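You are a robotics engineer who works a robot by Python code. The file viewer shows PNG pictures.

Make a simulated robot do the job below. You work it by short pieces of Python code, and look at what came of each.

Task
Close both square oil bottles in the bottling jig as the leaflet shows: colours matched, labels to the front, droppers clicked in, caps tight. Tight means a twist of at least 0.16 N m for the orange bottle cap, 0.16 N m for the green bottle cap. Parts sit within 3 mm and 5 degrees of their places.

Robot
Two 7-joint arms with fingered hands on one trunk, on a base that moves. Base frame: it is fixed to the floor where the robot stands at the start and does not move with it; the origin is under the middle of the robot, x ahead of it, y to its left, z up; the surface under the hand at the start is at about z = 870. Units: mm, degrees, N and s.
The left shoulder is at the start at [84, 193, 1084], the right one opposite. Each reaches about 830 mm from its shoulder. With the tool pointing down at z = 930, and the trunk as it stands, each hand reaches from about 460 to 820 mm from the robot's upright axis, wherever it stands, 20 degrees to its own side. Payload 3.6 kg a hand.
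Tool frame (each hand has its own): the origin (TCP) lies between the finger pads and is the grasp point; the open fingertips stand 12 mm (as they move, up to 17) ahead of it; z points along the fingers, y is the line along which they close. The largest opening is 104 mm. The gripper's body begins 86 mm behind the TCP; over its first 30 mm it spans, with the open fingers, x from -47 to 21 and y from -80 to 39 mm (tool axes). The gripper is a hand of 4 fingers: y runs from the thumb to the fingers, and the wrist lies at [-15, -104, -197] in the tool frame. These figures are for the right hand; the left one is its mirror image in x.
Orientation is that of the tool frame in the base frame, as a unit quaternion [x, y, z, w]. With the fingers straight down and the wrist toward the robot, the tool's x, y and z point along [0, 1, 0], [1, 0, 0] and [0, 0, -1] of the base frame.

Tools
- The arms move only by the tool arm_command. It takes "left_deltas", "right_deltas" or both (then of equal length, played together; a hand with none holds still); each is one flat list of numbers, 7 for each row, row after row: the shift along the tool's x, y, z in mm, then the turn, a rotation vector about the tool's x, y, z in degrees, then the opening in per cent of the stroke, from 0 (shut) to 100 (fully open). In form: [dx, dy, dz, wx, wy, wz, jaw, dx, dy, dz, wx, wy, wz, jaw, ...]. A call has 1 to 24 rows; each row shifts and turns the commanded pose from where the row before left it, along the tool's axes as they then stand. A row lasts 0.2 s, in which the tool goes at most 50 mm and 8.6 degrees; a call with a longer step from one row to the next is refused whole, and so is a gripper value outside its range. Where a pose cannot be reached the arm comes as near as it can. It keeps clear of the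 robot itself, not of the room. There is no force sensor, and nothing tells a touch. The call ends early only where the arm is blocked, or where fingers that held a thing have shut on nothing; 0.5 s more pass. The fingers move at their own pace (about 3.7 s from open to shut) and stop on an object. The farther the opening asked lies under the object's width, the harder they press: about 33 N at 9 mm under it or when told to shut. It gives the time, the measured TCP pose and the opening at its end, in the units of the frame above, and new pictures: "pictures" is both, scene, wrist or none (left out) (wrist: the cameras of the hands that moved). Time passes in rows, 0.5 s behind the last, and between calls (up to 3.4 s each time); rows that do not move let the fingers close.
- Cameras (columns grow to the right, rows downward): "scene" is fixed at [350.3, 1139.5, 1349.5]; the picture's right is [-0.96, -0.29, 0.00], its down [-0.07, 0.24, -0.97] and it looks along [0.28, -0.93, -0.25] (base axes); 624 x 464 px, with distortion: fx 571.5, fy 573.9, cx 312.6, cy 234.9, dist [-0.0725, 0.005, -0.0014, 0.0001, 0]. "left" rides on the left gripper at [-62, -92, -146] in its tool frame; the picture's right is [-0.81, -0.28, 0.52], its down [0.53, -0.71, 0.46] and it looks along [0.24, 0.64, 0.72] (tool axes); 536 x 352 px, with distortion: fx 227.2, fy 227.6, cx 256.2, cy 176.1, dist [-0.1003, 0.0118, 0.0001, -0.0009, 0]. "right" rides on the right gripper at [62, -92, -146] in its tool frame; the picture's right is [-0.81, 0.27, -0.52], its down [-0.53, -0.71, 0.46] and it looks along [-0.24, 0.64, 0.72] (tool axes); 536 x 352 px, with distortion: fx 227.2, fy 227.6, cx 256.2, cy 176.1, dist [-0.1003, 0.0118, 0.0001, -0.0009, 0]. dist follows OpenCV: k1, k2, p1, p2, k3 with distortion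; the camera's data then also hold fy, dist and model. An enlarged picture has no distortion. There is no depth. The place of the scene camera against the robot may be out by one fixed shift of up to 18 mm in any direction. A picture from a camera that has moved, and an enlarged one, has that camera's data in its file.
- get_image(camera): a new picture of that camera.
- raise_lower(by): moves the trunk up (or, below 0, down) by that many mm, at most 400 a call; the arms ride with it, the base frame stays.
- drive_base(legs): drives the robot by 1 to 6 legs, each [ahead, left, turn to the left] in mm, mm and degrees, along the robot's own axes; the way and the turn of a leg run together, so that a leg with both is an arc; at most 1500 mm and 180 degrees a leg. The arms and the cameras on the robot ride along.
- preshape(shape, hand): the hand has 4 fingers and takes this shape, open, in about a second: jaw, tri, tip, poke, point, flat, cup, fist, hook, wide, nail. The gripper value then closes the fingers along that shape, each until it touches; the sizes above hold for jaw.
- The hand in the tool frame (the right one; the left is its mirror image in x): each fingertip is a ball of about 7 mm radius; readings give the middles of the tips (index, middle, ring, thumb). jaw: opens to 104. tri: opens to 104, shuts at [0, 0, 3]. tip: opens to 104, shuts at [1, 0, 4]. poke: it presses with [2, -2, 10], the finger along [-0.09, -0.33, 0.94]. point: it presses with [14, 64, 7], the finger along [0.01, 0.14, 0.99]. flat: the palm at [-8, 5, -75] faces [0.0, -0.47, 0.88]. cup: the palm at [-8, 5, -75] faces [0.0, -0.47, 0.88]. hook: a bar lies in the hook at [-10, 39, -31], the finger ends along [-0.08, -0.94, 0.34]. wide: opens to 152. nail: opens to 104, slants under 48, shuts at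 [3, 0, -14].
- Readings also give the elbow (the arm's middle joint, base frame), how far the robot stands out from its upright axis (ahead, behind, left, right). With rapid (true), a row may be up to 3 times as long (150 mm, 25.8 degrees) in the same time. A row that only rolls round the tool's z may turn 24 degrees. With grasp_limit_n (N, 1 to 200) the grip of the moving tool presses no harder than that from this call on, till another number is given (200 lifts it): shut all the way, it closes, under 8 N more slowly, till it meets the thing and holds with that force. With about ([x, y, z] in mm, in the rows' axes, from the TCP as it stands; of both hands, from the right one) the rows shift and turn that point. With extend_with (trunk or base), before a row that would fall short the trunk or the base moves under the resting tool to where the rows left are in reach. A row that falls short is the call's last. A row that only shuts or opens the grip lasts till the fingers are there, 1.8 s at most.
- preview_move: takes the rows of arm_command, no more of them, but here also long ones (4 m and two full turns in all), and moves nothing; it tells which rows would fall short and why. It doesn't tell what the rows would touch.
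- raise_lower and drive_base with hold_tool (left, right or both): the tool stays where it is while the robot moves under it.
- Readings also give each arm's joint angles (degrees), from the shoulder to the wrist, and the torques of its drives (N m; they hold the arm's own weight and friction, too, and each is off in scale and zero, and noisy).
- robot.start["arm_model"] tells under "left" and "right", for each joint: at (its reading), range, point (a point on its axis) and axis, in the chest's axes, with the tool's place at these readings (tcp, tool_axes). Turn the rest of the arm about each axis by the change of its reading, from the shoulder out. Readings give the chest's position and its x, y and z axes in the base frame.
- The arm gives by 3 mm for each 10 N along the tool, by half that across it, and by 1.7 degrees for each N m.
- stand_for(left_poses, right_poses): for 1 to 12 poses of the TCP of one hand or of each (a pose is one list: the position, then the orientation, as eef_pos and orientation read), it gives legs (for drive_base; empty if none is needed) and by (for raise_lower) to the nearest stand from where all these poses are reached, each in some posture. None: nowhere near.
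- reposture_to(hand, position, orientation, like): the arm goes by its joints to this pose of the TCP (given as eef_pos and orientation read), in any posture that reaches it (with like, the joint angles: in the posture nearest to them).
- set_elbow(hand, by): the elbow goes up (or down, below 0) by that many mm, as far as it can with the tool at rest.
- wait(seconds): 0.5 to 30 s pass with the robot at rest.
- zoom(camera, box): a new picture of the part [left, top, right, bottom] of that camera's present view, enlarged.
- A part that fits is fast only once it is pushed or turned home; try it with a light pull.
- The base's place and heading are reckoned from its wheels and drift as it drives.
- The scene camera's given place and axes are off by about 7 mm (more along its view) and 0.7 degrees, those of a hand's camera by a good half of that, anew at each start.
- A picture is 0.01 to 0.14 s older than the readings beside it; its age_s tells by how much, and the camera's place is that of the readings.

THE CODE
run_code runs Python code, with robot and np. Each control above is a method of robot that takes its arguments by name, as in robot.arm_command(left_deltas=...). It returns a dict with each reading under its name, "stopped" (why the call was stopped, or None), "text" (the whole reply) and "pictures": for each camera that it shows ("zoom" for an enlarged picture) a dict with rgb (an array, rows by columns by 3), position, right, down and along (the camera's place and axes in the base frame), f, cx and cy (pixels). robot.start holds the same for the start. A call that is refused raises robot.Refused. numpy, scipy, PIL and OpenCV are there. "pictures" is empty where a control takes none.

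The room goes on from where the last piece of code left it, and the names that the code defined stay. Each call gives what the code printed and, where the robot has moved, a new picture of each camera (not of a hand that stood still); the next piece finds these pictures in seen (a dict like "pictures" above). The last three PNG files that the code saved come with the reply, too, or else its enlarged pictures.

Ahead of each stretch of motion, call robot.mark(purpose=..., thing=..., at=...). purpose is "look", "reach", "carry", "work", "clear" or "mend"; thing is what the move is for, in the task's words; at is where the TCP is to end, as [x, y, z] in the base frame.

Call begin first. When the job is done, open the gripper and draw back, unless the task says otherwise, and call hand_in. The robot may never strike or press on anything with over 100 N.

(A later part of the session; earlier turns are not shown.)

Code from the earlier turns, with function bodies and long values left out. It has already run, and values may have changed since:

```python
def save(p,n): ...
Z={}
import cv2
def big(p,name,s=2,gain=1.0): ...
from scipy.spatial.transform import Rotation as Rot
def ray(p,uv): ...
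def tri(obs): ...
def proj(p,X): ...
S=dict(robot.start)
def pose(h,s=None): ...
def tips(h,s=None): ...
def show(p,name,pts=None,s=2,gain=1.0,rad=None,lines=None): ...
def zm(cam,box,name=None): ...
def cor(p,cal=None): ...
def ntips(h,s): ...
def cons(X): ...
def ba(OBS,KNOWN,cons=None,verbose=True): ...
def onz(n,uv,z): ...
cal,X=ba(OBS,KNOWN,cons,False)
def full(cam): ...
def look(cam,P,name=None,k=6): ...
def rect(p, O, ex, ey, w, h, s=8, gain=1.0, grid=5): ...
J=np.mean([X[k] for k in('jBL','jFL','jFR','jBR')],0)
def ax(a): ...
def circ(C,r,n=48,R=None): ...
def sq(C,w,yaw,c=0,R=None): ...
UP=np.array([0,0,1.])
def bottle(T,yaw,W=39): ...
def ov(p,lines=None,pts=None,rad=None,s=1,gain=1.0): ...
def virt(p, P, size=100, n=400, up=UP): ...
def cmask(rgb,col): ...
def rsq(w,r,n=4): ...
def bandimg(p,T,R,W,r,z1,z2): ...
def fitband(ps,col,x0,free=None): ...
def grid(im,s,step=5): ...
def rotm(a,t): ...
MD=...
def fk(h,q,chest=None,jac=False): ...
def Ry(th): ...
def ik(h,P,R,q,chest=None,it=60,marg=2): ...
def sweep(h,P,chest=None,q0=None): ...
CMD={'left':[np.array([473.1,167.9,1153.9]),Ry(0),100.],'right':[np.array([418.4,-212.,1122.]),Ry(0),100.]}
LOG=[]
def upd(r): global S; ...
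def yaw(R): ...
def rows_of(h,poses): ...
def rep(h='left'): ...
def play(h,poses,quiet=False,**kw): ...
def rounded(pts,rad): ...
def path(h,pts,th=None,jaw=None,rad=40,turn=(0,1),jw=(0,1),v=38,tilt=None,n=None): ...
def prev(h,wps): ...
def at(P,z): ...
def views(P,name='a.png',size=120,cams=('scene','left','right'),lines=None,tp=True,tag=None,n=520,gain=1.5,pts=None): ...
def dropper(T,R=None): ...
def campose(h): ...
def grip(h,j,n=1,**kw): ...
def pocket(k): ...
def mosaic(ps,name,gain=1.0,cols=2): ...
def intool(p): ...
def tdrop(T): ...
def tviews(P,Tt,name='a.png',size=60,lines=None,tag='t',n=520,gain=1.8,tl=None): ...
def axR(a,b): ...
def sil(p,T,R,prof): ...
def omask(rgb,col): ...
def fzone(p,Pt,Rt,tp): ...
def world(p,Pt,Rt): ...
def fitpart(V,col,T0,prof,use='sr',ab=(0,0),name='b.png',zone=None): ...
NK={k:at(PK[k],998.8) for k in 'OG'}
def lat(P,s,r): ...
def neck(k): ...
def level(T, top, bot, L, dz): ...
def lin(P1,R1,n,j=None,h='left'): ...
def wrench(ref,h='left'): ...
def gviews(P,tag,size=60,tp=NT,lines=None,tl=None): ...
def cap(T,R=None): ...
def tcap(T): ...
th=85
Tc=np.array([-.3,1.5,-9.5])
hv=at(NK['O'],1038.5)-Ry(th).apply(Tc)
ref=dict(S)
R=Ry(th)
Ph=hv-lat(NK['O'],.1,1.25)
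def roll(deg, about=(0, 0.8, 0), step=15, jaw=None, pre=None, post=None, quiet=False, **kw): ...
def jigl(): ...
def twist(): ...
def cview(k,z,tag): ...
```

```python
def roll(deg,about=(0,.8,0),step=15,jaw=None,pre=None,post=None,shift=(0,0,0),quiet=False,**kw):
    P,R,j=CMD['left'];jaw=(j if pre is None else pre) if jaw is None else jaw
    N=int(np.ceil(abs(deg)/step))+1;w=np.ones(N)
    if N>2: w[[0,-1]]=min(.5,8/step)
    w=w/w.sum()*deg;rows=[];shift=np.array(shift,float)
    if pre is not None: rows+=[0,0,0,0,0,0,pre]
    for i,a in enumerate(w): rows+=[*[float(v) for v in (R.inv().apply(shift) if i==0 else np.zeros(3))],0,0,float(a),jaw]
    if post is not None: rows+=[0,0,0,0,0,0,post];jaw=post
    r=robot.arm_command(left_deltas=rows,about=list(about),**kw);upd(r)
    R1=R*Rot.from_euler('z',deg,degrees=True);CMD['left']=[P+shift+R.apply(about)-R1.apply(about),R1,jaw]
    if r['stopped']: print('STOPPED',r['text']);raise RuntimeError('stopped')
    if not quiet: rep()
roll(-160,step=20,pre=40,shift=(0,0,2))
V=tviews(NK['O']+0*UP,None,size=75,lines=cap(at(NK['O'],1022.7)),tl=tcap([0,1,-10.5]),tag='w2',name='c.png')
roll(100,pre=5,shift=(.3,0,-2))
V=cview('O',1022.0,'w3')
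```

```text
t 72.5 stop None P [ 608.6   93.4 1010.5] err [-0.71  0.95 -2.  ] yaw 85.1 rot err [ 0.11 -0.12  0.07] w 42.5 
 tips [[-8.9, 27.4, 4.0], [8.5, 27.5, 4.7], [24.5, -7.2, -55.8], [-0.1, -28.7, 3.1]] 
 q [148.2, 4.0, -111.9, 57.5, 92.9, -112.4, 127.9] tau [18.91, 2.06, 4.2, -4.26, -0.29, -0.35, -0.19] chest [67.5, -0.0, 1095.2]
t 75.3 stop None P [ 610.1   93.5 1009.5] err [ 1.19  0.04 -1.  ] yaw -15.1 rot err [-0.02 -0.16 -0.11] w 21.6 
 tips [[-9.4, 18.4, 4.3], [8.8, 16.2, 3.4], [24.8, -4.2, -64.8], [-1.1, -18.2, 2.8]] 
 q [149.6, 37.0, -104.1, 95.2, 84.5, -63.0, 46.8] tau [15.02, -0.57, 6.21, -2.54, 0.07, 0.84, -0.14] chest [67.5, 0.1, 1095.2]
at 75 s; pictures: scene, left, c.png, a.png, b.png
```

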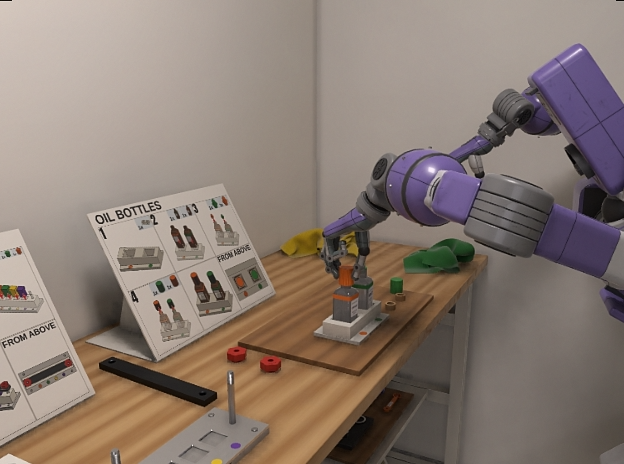

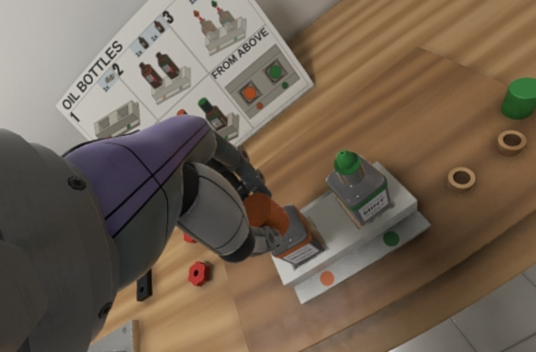

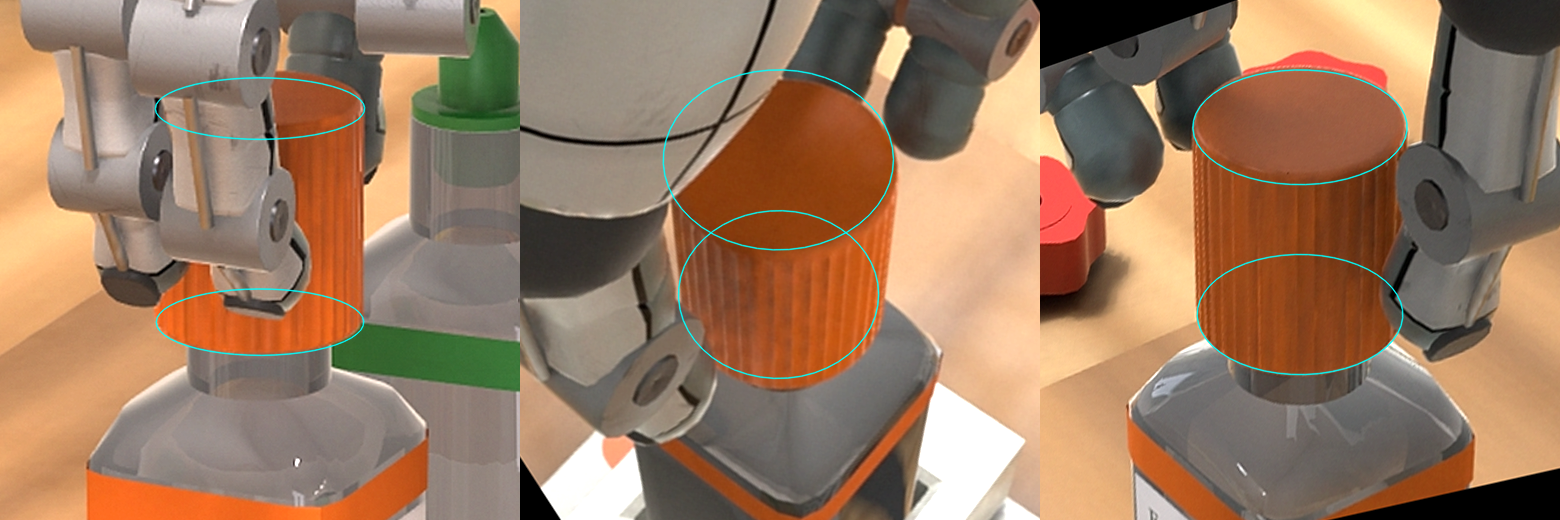

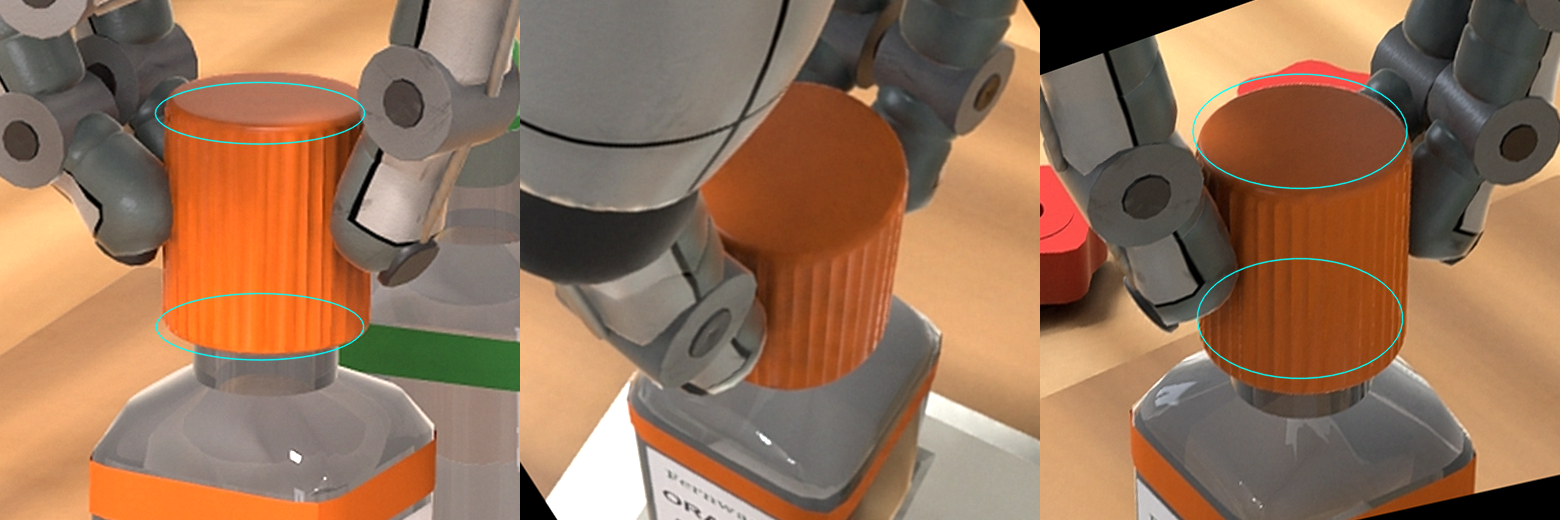

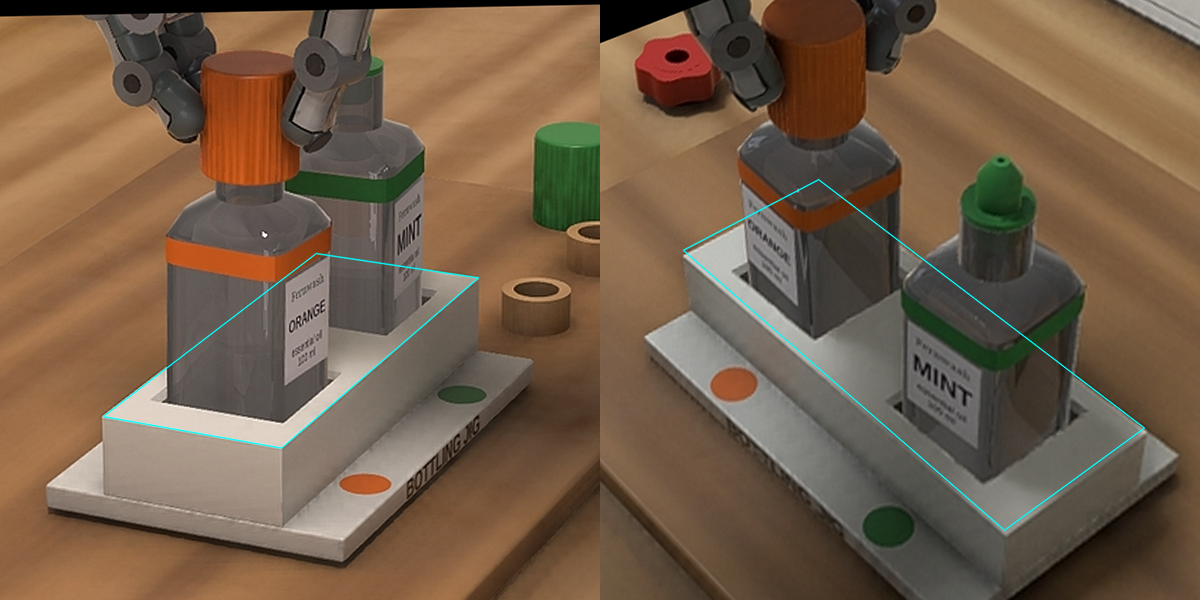

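```python
def linkframes(q,chest):
    m=MD['left'];R=chest[1].copy();Rs=[];A=[]
    for i in range(7):
        A.append(R@m['ax'][i]);R=R@rotm(m['ax'][i],np.radians(q[i]-m['at'][i]));Rs.append(R)
    return A,Rs
def reg(s):
    A,Rs=linkframes(s['left_joint angles'],(None,np.array(s['chest axes']).T));Y=np.zeros((7,28))
    for i in range(7):
        for k in range(i,7): Y[i,3*k:3*k+3]=np.cross(UP,A[i])@Rs[k]
        Y[i,21+i]=1
    return Y
for i,s in enumerate(LOG):print(i,s['t'],end='; ')
FREE=[robot.start]+[s for s in LOG if s['t'] in(0.9,3.7,15.2,25.8,30.6,35.4,36.2,45.0,49.6,58.1,64.3,72.5)]
SG=np.array([.5,.5,.35,.3,.08,.1,.03])
def fitg():
    global GP
    Y=np.concatenate([reg(s)/SG[:,None] for s in FREE]);t=np.concatenate([np.array(s['left_joint torques'])/SG for s in FREE])
    pri=np.diag(np.r_[np.full(21,1/10),1/np.array([1,1,1,1,.3,.3,.3])])
    GP=np.linalg.lstsq(np.r_[Y,pri],np.r_[t,np.zeros(28)],rcond=None)[0]
    print('res',((Y@GP-t).reshape(-1,7)*SG).std(0))
fitg()
def ext(s=None,pr=True):
    s=s or S;d=np.array(s['left_joint torques'])-reg(s)@GP;Jm=fk('left',s['left_joint angles'],None,True)[2].copy();Jm[:3]/=1000
    A=Jm.T/SG[:,None];pri=np.diag(1/np.array([4,4,20,.04,.04,2]))
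    B=np.r_[A,pri];w=np.linalg.lstsq(B,np.r_[d/SG,np.zeros(6)],rcond=None)[0]
    if pr:print('t',s['t'],'F',w[:3],'cw twist %.3f +- %.3f'%(-w[5],np.sqrt(np.linalg.inv(B.T@B)[5,5])),'d',d)
    return w
for s in LOG[-12:]:ext(s)
roll(30,shift=(0,0,-2),step=12);ext()
V=cview('O',1021.8,'w4')
```

```text
0 0.9; 1 3.7; 2 5.4; 3 9.2; 4 10.7; 5 12.0; 6 15.2; 7 16.7; 8 22.0; 9 22.9; 10 24.5; 11 25.8; 12 30.6; 13 32.3; 14 35.4; 15 36.2; 16 37.7; 17 38.3; 18 39.4; 19 40.0; 20 40.8; 21 42.1; 22 45.0; 23 46.8; 24 49.6; 25 51.8; 26 52.8; 27 53.6; 28 55.0; 29 58.1; 30 59.6; 31 64.3; 32 65.7; 33 66.1; 34 69.0; 35 72.5; 36 75.3; res [0.3  0.39 0.19 0.24 0.04 0.07 0.03]
t 51.8 F [ -0.05   0.81 -12.52] cw twist -0.183 +- 0.048 d [-7.26 -0.24 -4.76  1.48  0.4  -1.57 -0.01]
t 52.8 F [-0.35  0.44  2.48] cw twist 0.061 +- 0.048 d [ 1.99 -0.29  0.56 -0.47 -0.05  0.16 -0.04]
t 53.6 F [-0.11  0.5  -1.7 ] cw twist -0.003 +- 0.048 d [-0.73  0.27 -0.9   0.2   0.05 -0.26 -0.03]
t 55.0 F [ 0.35 -0.29 -0.34] cw twist -0.023 +- 0.048 d [-0.02  0.17 -0.23  0.24 -0.05  0.05  0.02]
t 58.1 F [ 0.36 -0.17 -0.52] cw twist -0.068 +- 0.045 d [-0.34  0.31 -0.08  0.3  -0.07 -0.01  0.06]
t 59.6 F [ 0.15 -0.01 -0.12] cw twist 0.002 +- 0.045 d [-0.03 -0.1  -0.04  0.   -0.04 -0.01 -0.  ]
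t 64.3 F [ 0.41 -0.17 -0.11] cw twist 0.001 +- 0.045 d [ 0.01  0.44  0.23  0.24 -0.03  0.11  0.02]
t 65.7 F [-0.14  0.21 -2.9 ] cw twist 0.039 +- 0.045 d [-1.96 -0.66 -0.28  0.15  0.22  0.08 -0.06]
t 66.1 F [ 1.01  0.48 -8.61] cw twist -0.016 +- 0.045 d [-4.82  0.14 -0.71  1.56  0.46  0.52 -0.01]
t 69.0 F [-3.45  1.99 -5.56] cw twist 0.068 +- 0.044 d [-3.39 -0.36 -2.15  0.16 -0.24 -1.36 -0.03]
t 72.5 F [-0.54 -0.1   0.3 ] cw twist 0.004 +- 0.045 d [-0.21 -0.64  0.13 -0.24  0.05 -0.12 -0.02]
t 75.3 F [-0.42 -0.84 -2.82] cw twist -0.025 +- 0.045 d [-1.61 -0.4  -0.83  0.79  0.31 -0.11  0.03]
t 76.5 stop None P [ 610.6   95.6 1008.7] err [1.48 1.78 0.2 ] yaw -44.8 rot err [-0.08 -0.41  0.18] w 21.5 
 tips [[-9.4, 18.4, 4.3], [8.9, 16.8, 3.5], [24.8, -4.2, -64.8], [-0.9, -18.3, 3.7]] 
 q [141.5, 39.6, -94.7, 86.6, 101.4, -60.3, 2.8] tau [14.75, -1.08, 5.67, -1.53, 0.24, 0.3, -0.17] chest [67.5, -0.1, 1095.2]
t 76.5 F [-2.55  0.45 -4.51] cw twist -0.012 +- 0.045 d [-2.9  -0.87 -1.57  0.78  0.26 -0.96 -0.01]
at 76 s; pictures: scene, left, a.png, b.png
```

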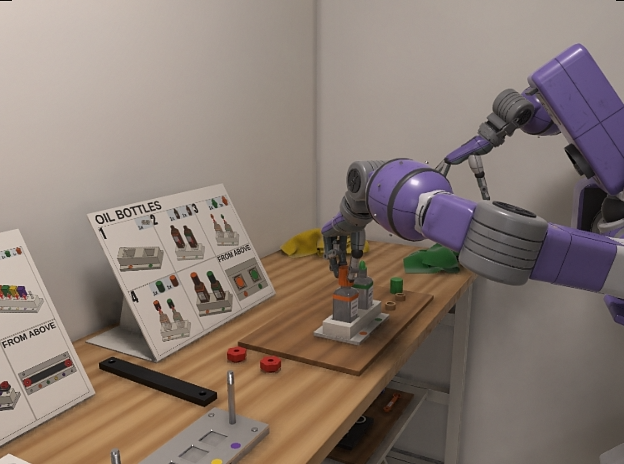

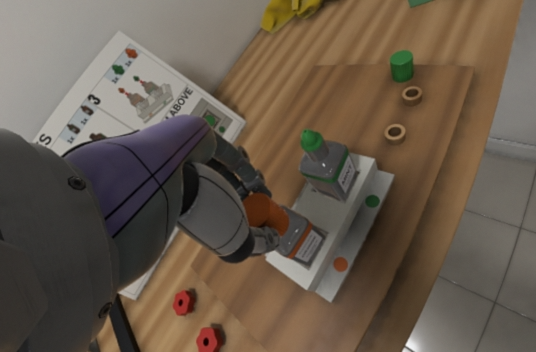

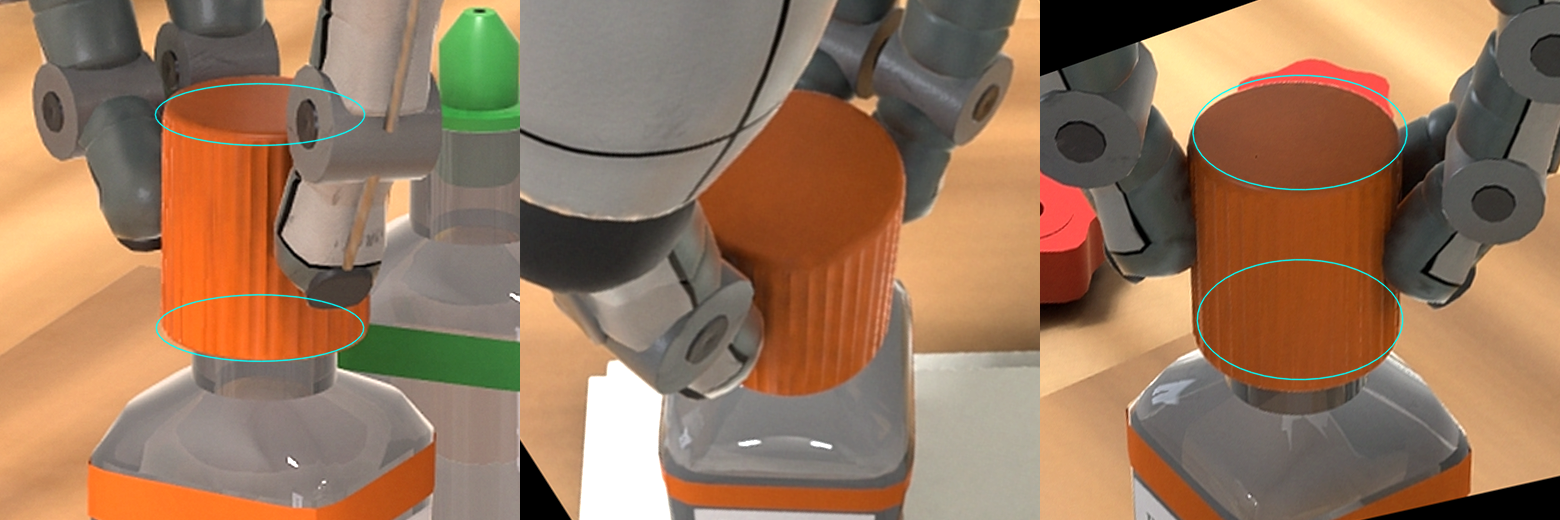

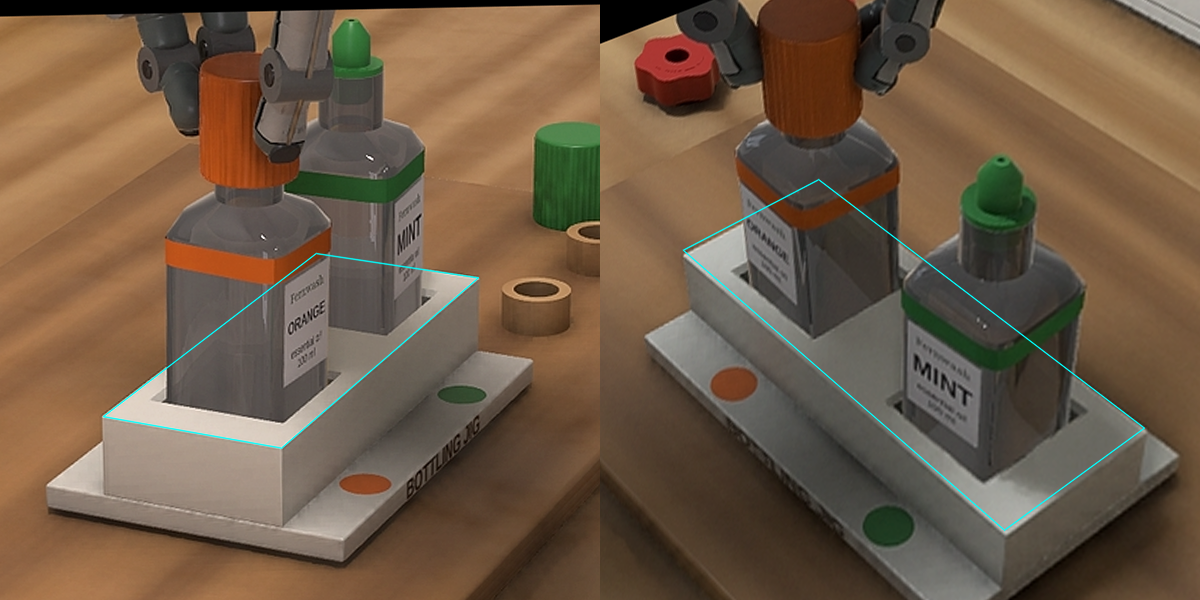

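```python
roll(38,step=12);ext()
V=cview('O',1021.6,'w5')
```

```text
t 77.8 stop None P [ 610.7   95.2 1008.7] err [1.11 1.16 0.2 ] yaw -83.0 rot err [-0.21 -0.36 -0.  ] w 21.3 
 tips [[-9.5, 17.9, 4.3], [10.7, 17.6, 3.7], [24.8, -4.2, -64.8], [0.5, -17.4, 3.0]] 
 q [133.6, 31.2, -83.8, 63.7, 120.6, -79.0, -49.0] tau [18.15, 0.23, 5.01, -0.81, 0.2, -0.11, -0.18] chest [68.3, -0.9, 1094.2]
t 77.8 F [-3.15  2.1  -2.67] cw twist 0.085 +- 0.044 d [-1.68 -0.17 -1.11  0.03 -0.15 -1.08 -0.02]
at 78 s; pictures: scene, left, a.png, b.png
```

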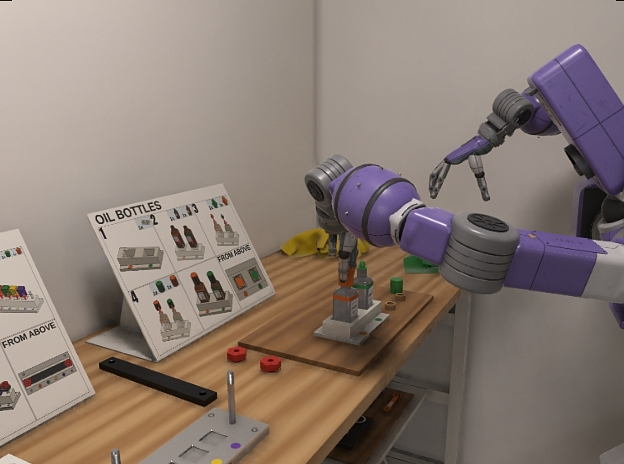

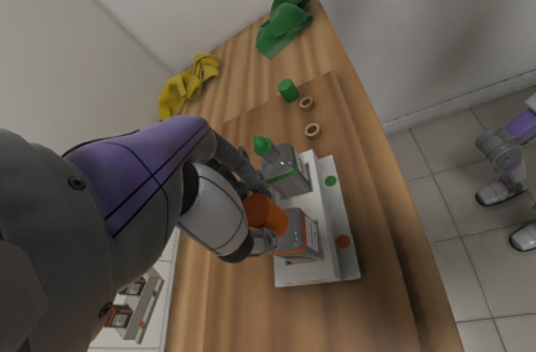

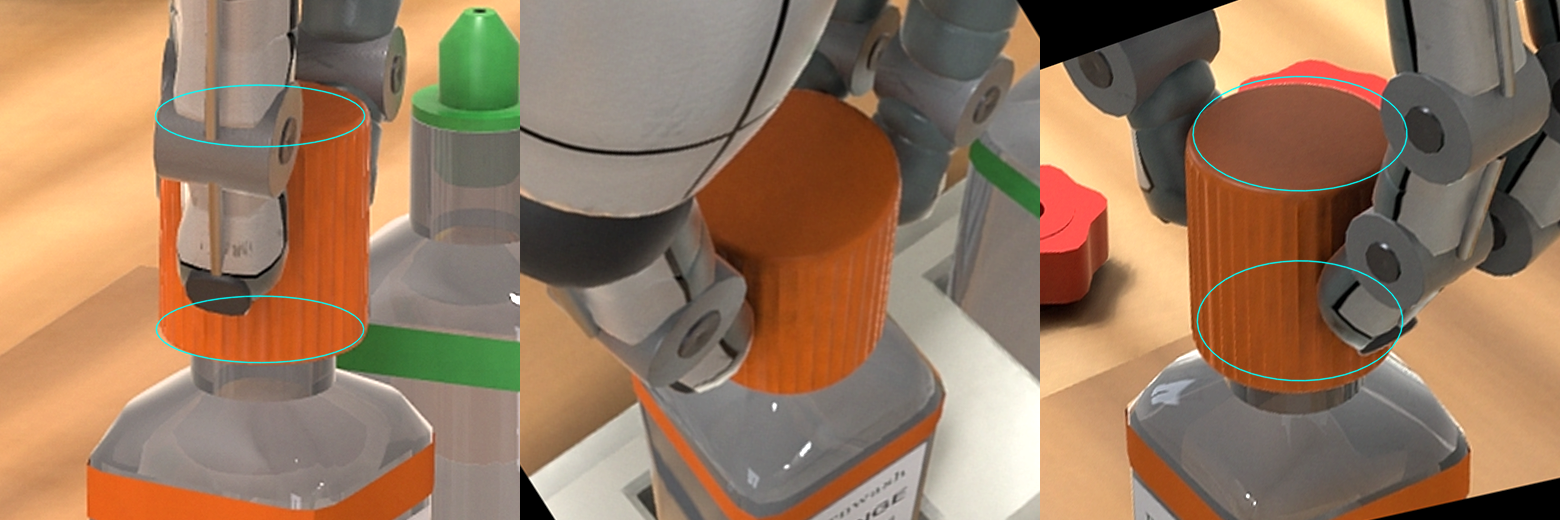

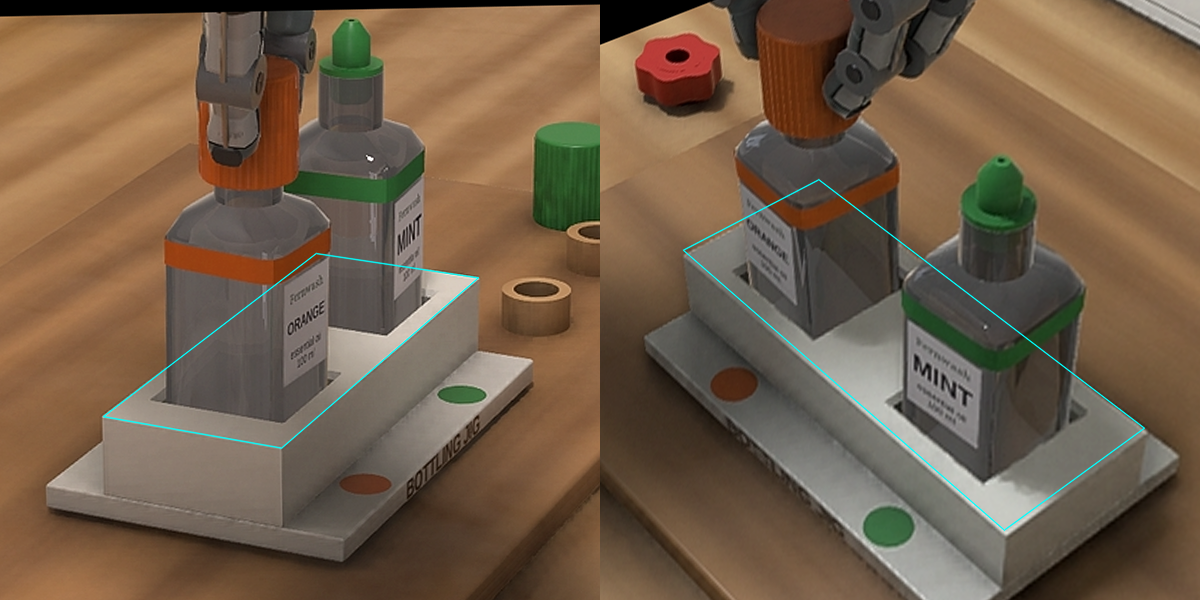

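```python
def unwrap(p,C,a0,a1,z0,z1,r=15,s=5):
    p=cor(p);a=np.radians(np.arange(a0,a1,1/s));z=np.linspace(z0,z1,120);A,Zz=np.meshgrid(a,z)
    Y=np.c_[C[0]+r*np.cos(A.ravel()),C[1]+r*np.sin(A.ravel()),Zz.ravel()];uv=proj(p,Y).astype(np.float32)
    im=cv2.remap(p['rgb'],uv[:,0].reshape(A.shape),uv[:,1].reshape(A.shape),cv2.INTER_CUBIC).astype(np.float32).sum(2)
    im=cv2.GaussianBlur(im,(0,0),1.5);im=im/cv2.GaussianBlur(im,(0,0),25)
    return {'rgb':np.repeat(np.clip(128+(im-1)*900,0,255).astype(np.uint8)[...,None],3,2)}
mosaic([unwrap(intool(Z['l'+t]),c,150,290,-8,22) for t,c in(('w3',(-.6,1)),('w4',(-.4,1)),('w5',(.4,.6)))],'a.png',cols=1)
mosaic([unwrap(Z['s'+t],NK['O']+lat(NK['O'],.8,0),25,185,1020,989) for t in('w3','w4','w5')],'b.png',cols=1)
```

```text
at 78 s; pictures: a.png, b.png
```

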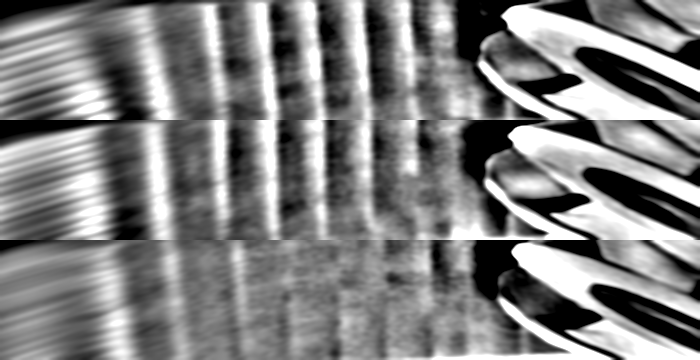

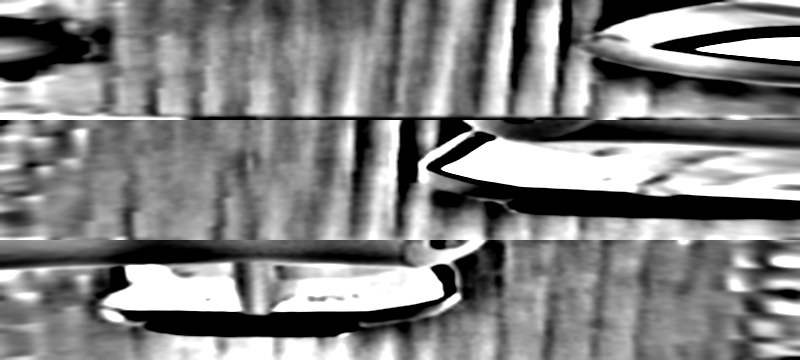

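```python
roll(-155,step=20,pre=40,shift=(0,-.3,4));FREE.append(dict(S))
grip('left',5,quiet=True);ext()
V=tviews(NK['O']+0*UP,None,size=75,lines=cap(at(NK['O'],1021.6)),tl=tcap([0,1,-10]),tag='w6',name='c.png')
roll(50,shift=(0,0,-3),step=12);ext()
V=cview('O',1021.3,'w7')
```

```text
t 81.2 stop None P [ 607.4   92.6 1010.9] err [-2.04  0.41 -1.6 ] yaw 72.1 rot err [ 0.1  -0.13  0.05] w 41.6 
 tips [[-8.4, 28.2, 3.6], [9.1, 27.9, 4.3], [25.2, -7.0, -56.0], [0.0, -29.5, 2.2]] 
 q [150.2, 8.5, -111.1, 67.4, 89.7, -106.8, 121.4] tau [18.55, 3.1, 4.28, -3.84, -0.43, -0.07, -0.13] chest [67.1, 0.2, 1095.3]
t 82.5 F [-0.39 -0.41  1.56] cw twist 0.015 +- 0.045 d [ 1.15 -0.28  0.08 -0.19 -0.01 -0.03 -0.01]
t 84.3 stop None P [ 609.5   92.6 1011.8] err [ 0.56 -0.05  2.3 ] yaw 22.3 rot err [-0.03 -0.25  0.27] w 20.0 
 tips [[-8.8, 18.2, 3.7], [10.2, 16.2, 4.1], [25.2, -3.7, -65.9], [0.1, -19.3, 2.6]] 
 q [152.8, 26.4, -108.0, 92.7, 78.5, -81.9, 87.6] tau [14.84, -0.39, 5.65, -2.68, -0.03, 0.5, -0.18] chest [67.0, 0.2, 1095.0]
t 84.3 F [-0.14 -1.23 -3.5 ] cw twist 0.015 +- 0.044 d [-1.98 -1.28 -0.68  1.17  0.41  0.13 -0.01]
at 84 s; pictures: scene, left, c.png, a.png, b.png
```

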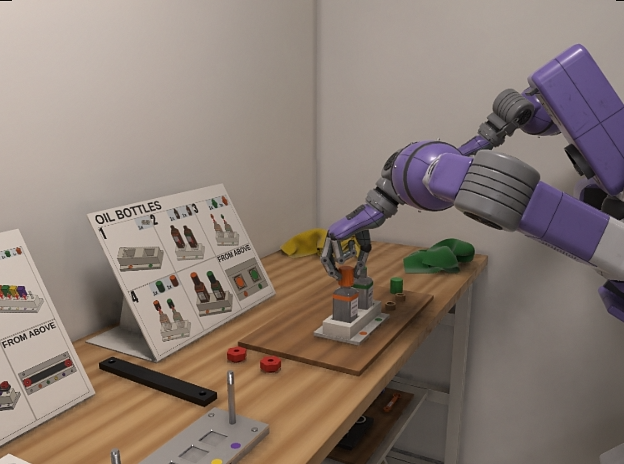

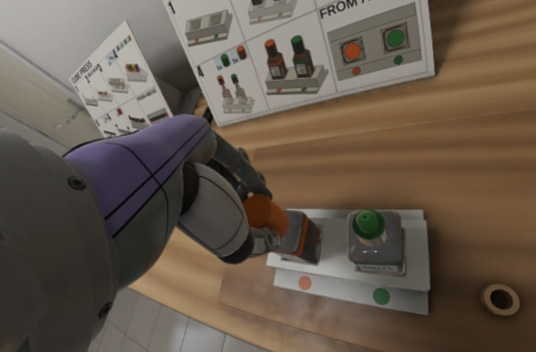

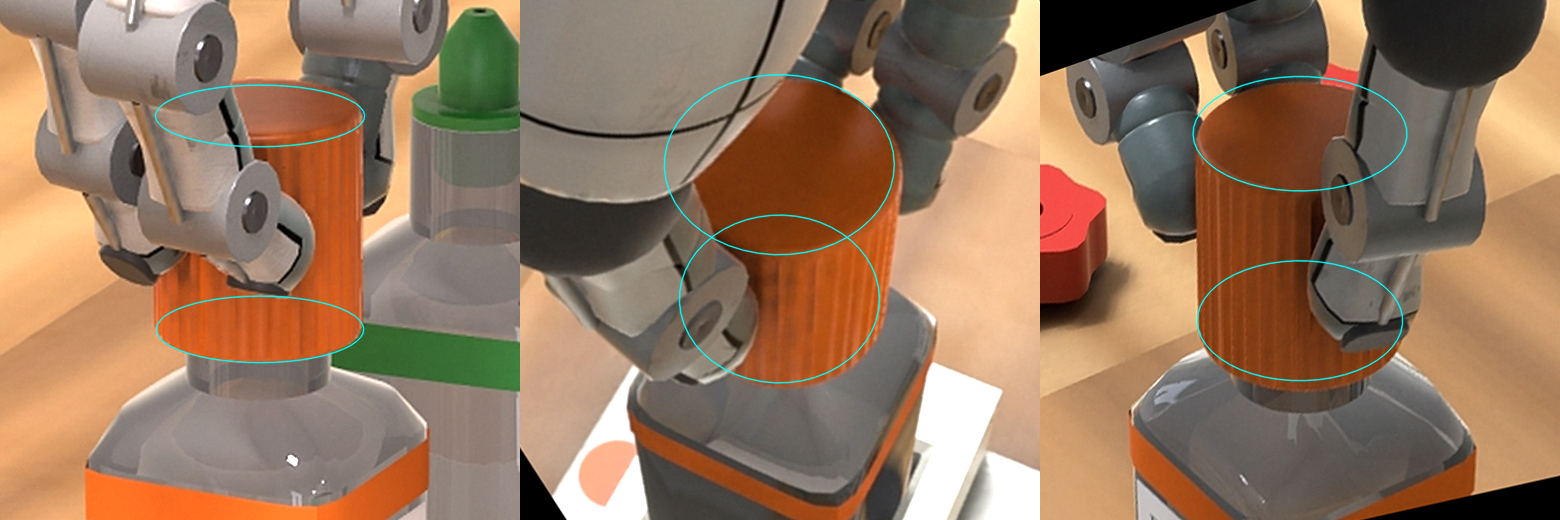

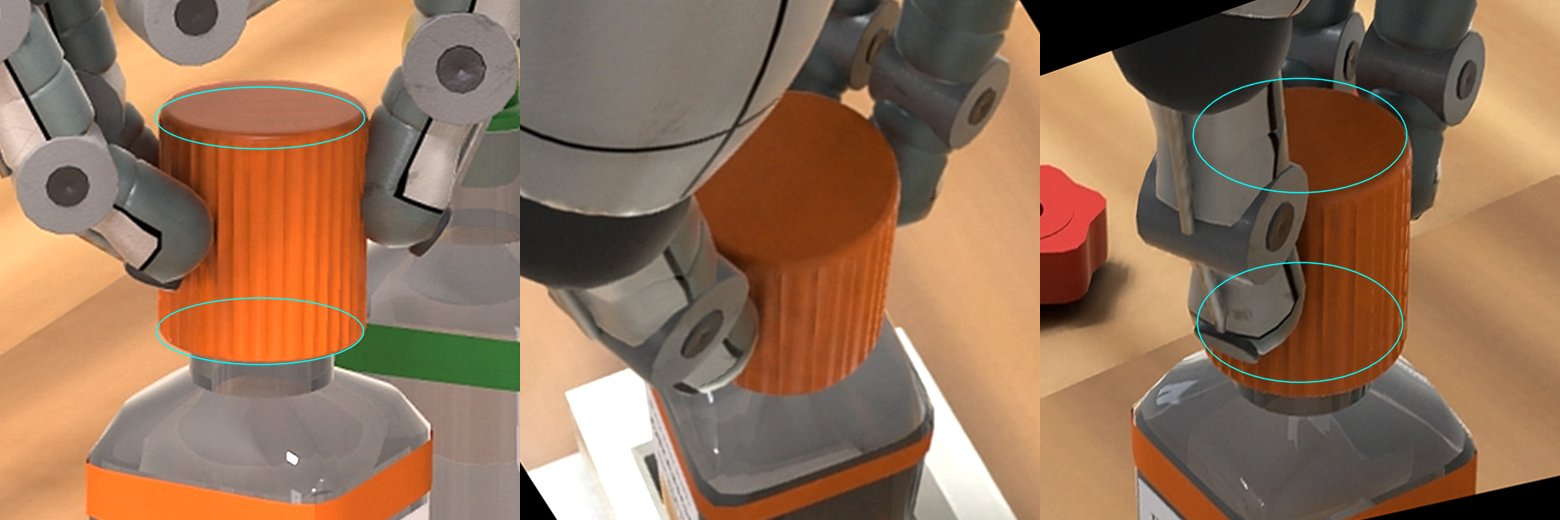

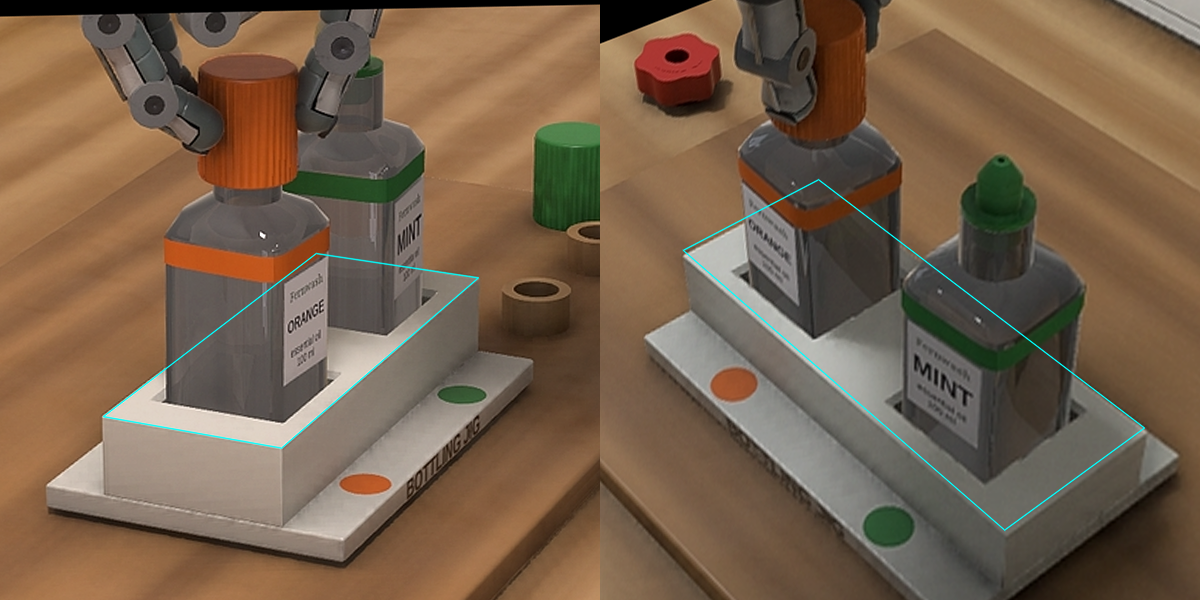

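```python
def dots():
    out=[]
    for k in 'OG':
        p=look('scene',X['dot'+k],None,9);a=rect(p,X['dot'+k],[1,0,0],[0,1,0],36,36,8,1,0)['rgb']
        h=cv2.cvtColor(a,cv2.COLOR_RGB2HSV).astype(float)
        m=((h[...,0]>40)&(h[...,0]<85)&(h[...,1]>80)) if k=='G' else ((h[...,0]<13)&(h[...,1]>170)&(h[...,2]>120))
        n,l,st,c=cv2.connectedComponentsWithStats(m.astype(np.uint8))
        out.append((c[1+np.argmax(st[1:,4])]-143.5)/8 if n>1 else [np.nan]*2)
    return np.array(out).ravel()
D0=dots();print(D0)
tot=378
for i in range(3):
    roll(35,step=12,shift=(0,0,-.3));tot+=35;w=ext();d=dots()-D0;print(tot,'jig',d)
    V=cview('O',1021,'w8%d'%i)
    if -w[5]>.13 or np.nanmax(np.abs(d))>1: break
```

```text
[-0.15 -0.25 -0.09  0.16]
t 85.5 stop None P [ 609.4   93.1 1011.5] err [ 0.5  -0.03  2.3 ] yaw -12.9 rot err [-0.02 -0.16  0.09] w 20.0 
 tips [[-9.4, 17.2, 3.4], [10.2, 16.2, 4.1], [25.2, -3.7, -65.9], [1.7, -18.2, 0.8]] 
 q [148.9, 36.7, -103.0, 95.4, 82.9, -64.8, 49.5] tau [14.23, -0.77, 5.9, -2.1, 0.16, 0.65, -0.2] chest [67.2, 0.3, 1095.3]
t 85.5 F [-0.89 -0.67 -3.95] cw twist 0.024 +- 0.045 d [-2.42 -0.66 -1.12  1.16  0.42 -0.27 -0.03]
413 jig [-0.01 -0.    0.16  0.46]
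t 86.7 stop None P [ 608.7   94.1 1009.7] err [-0.45  0.55  0.8 ] yaw -47.9 rot err [ 0.02 -0.36  0.09] w 19.7 
 tips [[-9.4, 17.2, 3.4], [8.1, 16.6, 4.1], [25.2, -3.7, -65.9], [1.0, -19.5, 2.8]] 
 q [140.6, 39.2, -93.5, 85.2, 103.4, -61.2, -1.8] tau [16.05, -0.67, 5.52, -1.11, 0.21, 0.11, -0.19] chest [67.2, 0.2, 1095.3]
t 86.7 F [-3.59  1.51 -3.52] cw twist 0.008 +- 0.045 d [-1.76 -0.52 -1.7   1.08  0.21 -1.15 -0.03]
448 jig [  nan   nan -0.01 -0.04]
t 88.0 stop None P [ 608.5   93.9 1009.2] err [-1.09  0.16  0.6 ] yaw -83.0 rot err [-0.21 -0.24 -0.  ] w 20.3 
 tips [[-9.4, 17.2, 3.4], [8.1, 16.6, 4.1], [25.2, -3.7, -65.9], [0.8, -19.3, 1.6]] 
 q [133.3, 31.2, -83.7, 63.9, 120.5, -78.9, -48.8] tau [17.08, 0.88, 4.94, -0.17, 0.17, 0.18, -0.13] chest [67.0, 0.0, 1095.6]
t 88.0 F [-2.47  0.9  -4.  ] cw twist -0.003 +- 0.044 d [-2.75  0.47 -1.2   0.65 -0.18 -0.79  0.04]
483 jig [  nan   nan -0.04 -0.04]
at 88 s; pictures: scene, left, a.png, b.png
```

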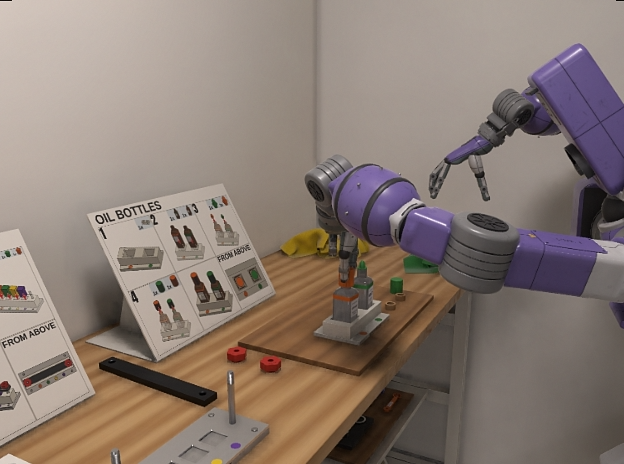

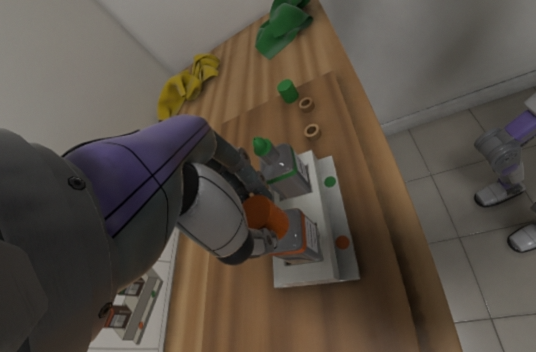

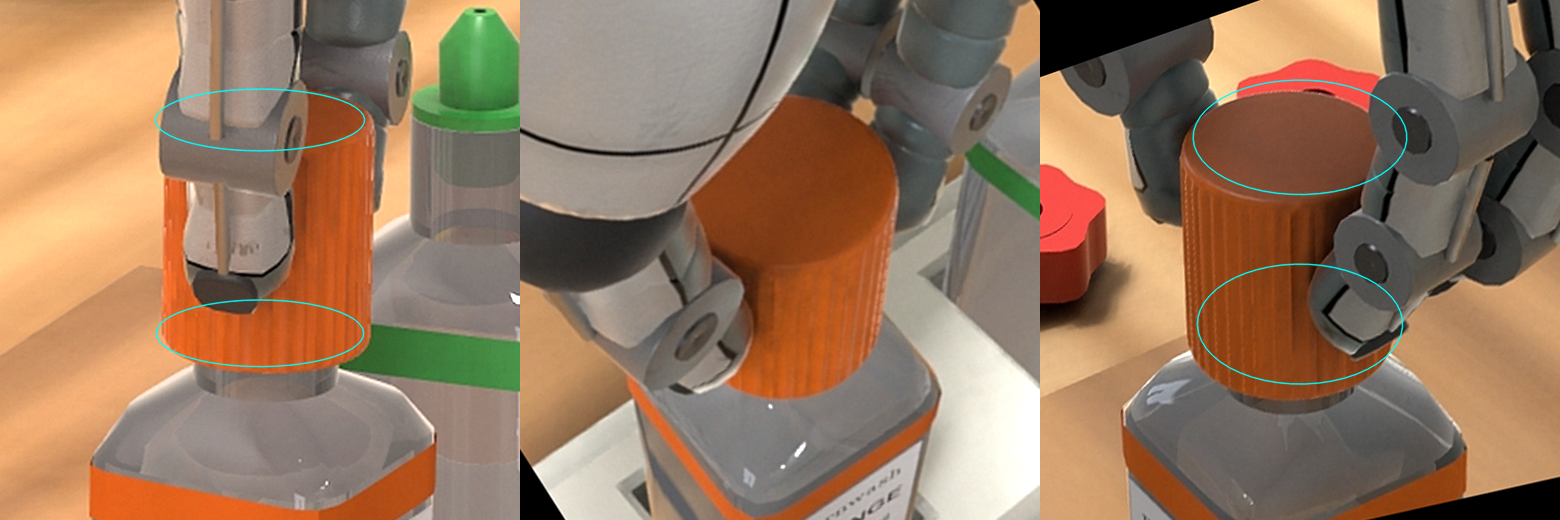

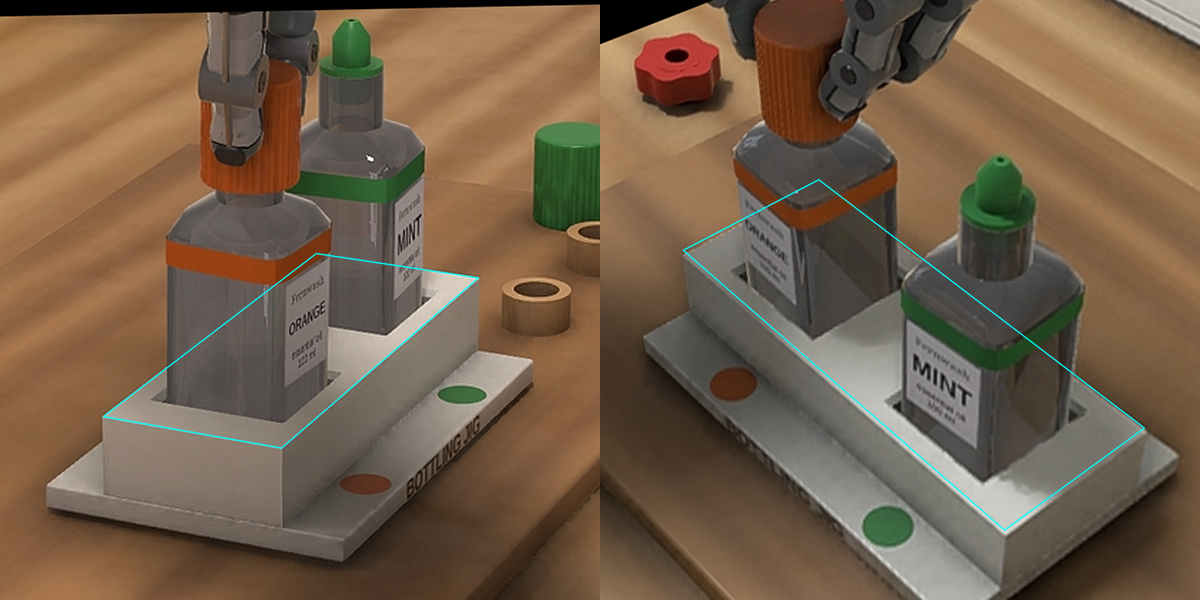

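```python
roll(-155,step=20,pre=40,shift=(0,0,3));FREE.append(dict(S))
for i in range(4):
    if i==0: roll(45,step=12,pre=5,shift=(0,0,-3.5));tot+=45
    else: roll(35,step=12,shift=(0,0,-.3));tot+=35
    w=ext();d=dots()-D0;print(tot,'jig',d)
    V=cview('O',1020,'w9%d'%i)
    if -w[5]>.13 or np.nanmax(np.abs(d))>1: break
```

```text
t 91.4 stop None P [ 609.    91.5 1011. ] err [-0.44 -0.69 -0.6 ] yaw 71.9 rot err [ 0.1  -0.13 -0.06] w 42.0 
 tips [[-9.3, 28.5, 3.7], [8.3, 27.4, 4.1], [25.3, -7.1, -56.2], [0.7, -28.9, 2.7]] 
 q [149.8, 8.6, -110.5, 67.7, 88.9, -107.1, 121.7] tau [18.46, 1.95, 4.55, -4.53, -0.4, -0.26, -0.2] chest [67.2, 0.3, 1095.1]
t 93.7 stop None P [ 609.1   94.1 1008.5] err [0.13 1.51 0.4 ] yaw 27.1 rot err [ 0.2  -0.12  0.07] w 19.6 
 tips [[-9.6, 17.4, 4.5], [10.5, 17.3, 3.6], [25.1, -5.3, -64.7], [-0.7, -18.9, 3.6]] 
 q [153.4, 24.5, -109.3, 91.3, 79.5, -84.0, 91.8] tau [15.45, 0.32, 5.36, -2.52, 0.06, 0.32, -0.21] chest [67.1, 0.3, 1094.8]
t 93.7 F [-1.09 -0.77 -3.1 ] cw twist 0.015 +- 0.044 d [-1.46 -0.77 -0.84  1.44  0.51  0.02 -0.04]
528 jig [-0.04 -0.01 -0.04 -0.02]
t 95.0 stop None P [ 609.4   94.5 1008.5] err [0.51 1.44 0.7 ] yaw -8.1 rot err [-0.2  -0.47 -0.11] w 19.0 
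 tips [[-9.6, 17.4, 4.5], [10.5, 17.3, 3.6], [25.1, -5.3, -64.7], [-0.7, -18.9, 3.6]] 
 q [150.2, 35.8, -104.6, 96.2, 81.1, -66.1, 56.2] tau [14.85, -0.39, 6.08, -2.0, 0.02, 0.72, -0.14] chest [67.2, 0.4, 1095.0]
t 95.0 F [-0.61 -0.86 -3.02] cw twist -0.032 +- 0.045 d [-1.68 -0.34 -0.86  1.41  0.31 -0.12  0.03]
563 jig [-0.04 -0.02  0.01  0.14]
t 96.2 stop None P [ 609.2   94.2 1008.1] err [0.1 0.7 0.6] yaw -43.0 rot err [ 0.03 -0.36  0.03] w 19.7 
 tips [[-7.8, 16.5, 4.0], [10.7, 15.9, 4.3], [24.8, -3.9, -64.4], [0.5, -19.0, 3.4]] 
 q [142.7, 39.6, -96.4, 87.7, 100.7, -59.4, 5.8] tau [14.68, 0.15, 5.38, -1.83, 0.11, 0.12, -0.19] chest [67.2, 0.0, 1095.2]
t 96.2 F [-2.81  1.87 -4.32] cw twist -0.042 +- 0.045 d [-2.84  0.4  -1.88  0.64  0.15 -1.13 -0.03]
598 jig [-0.95  2.58 -0.03 -0.08]
at 96 s; pictures: scene, left, a.png, b.png
```

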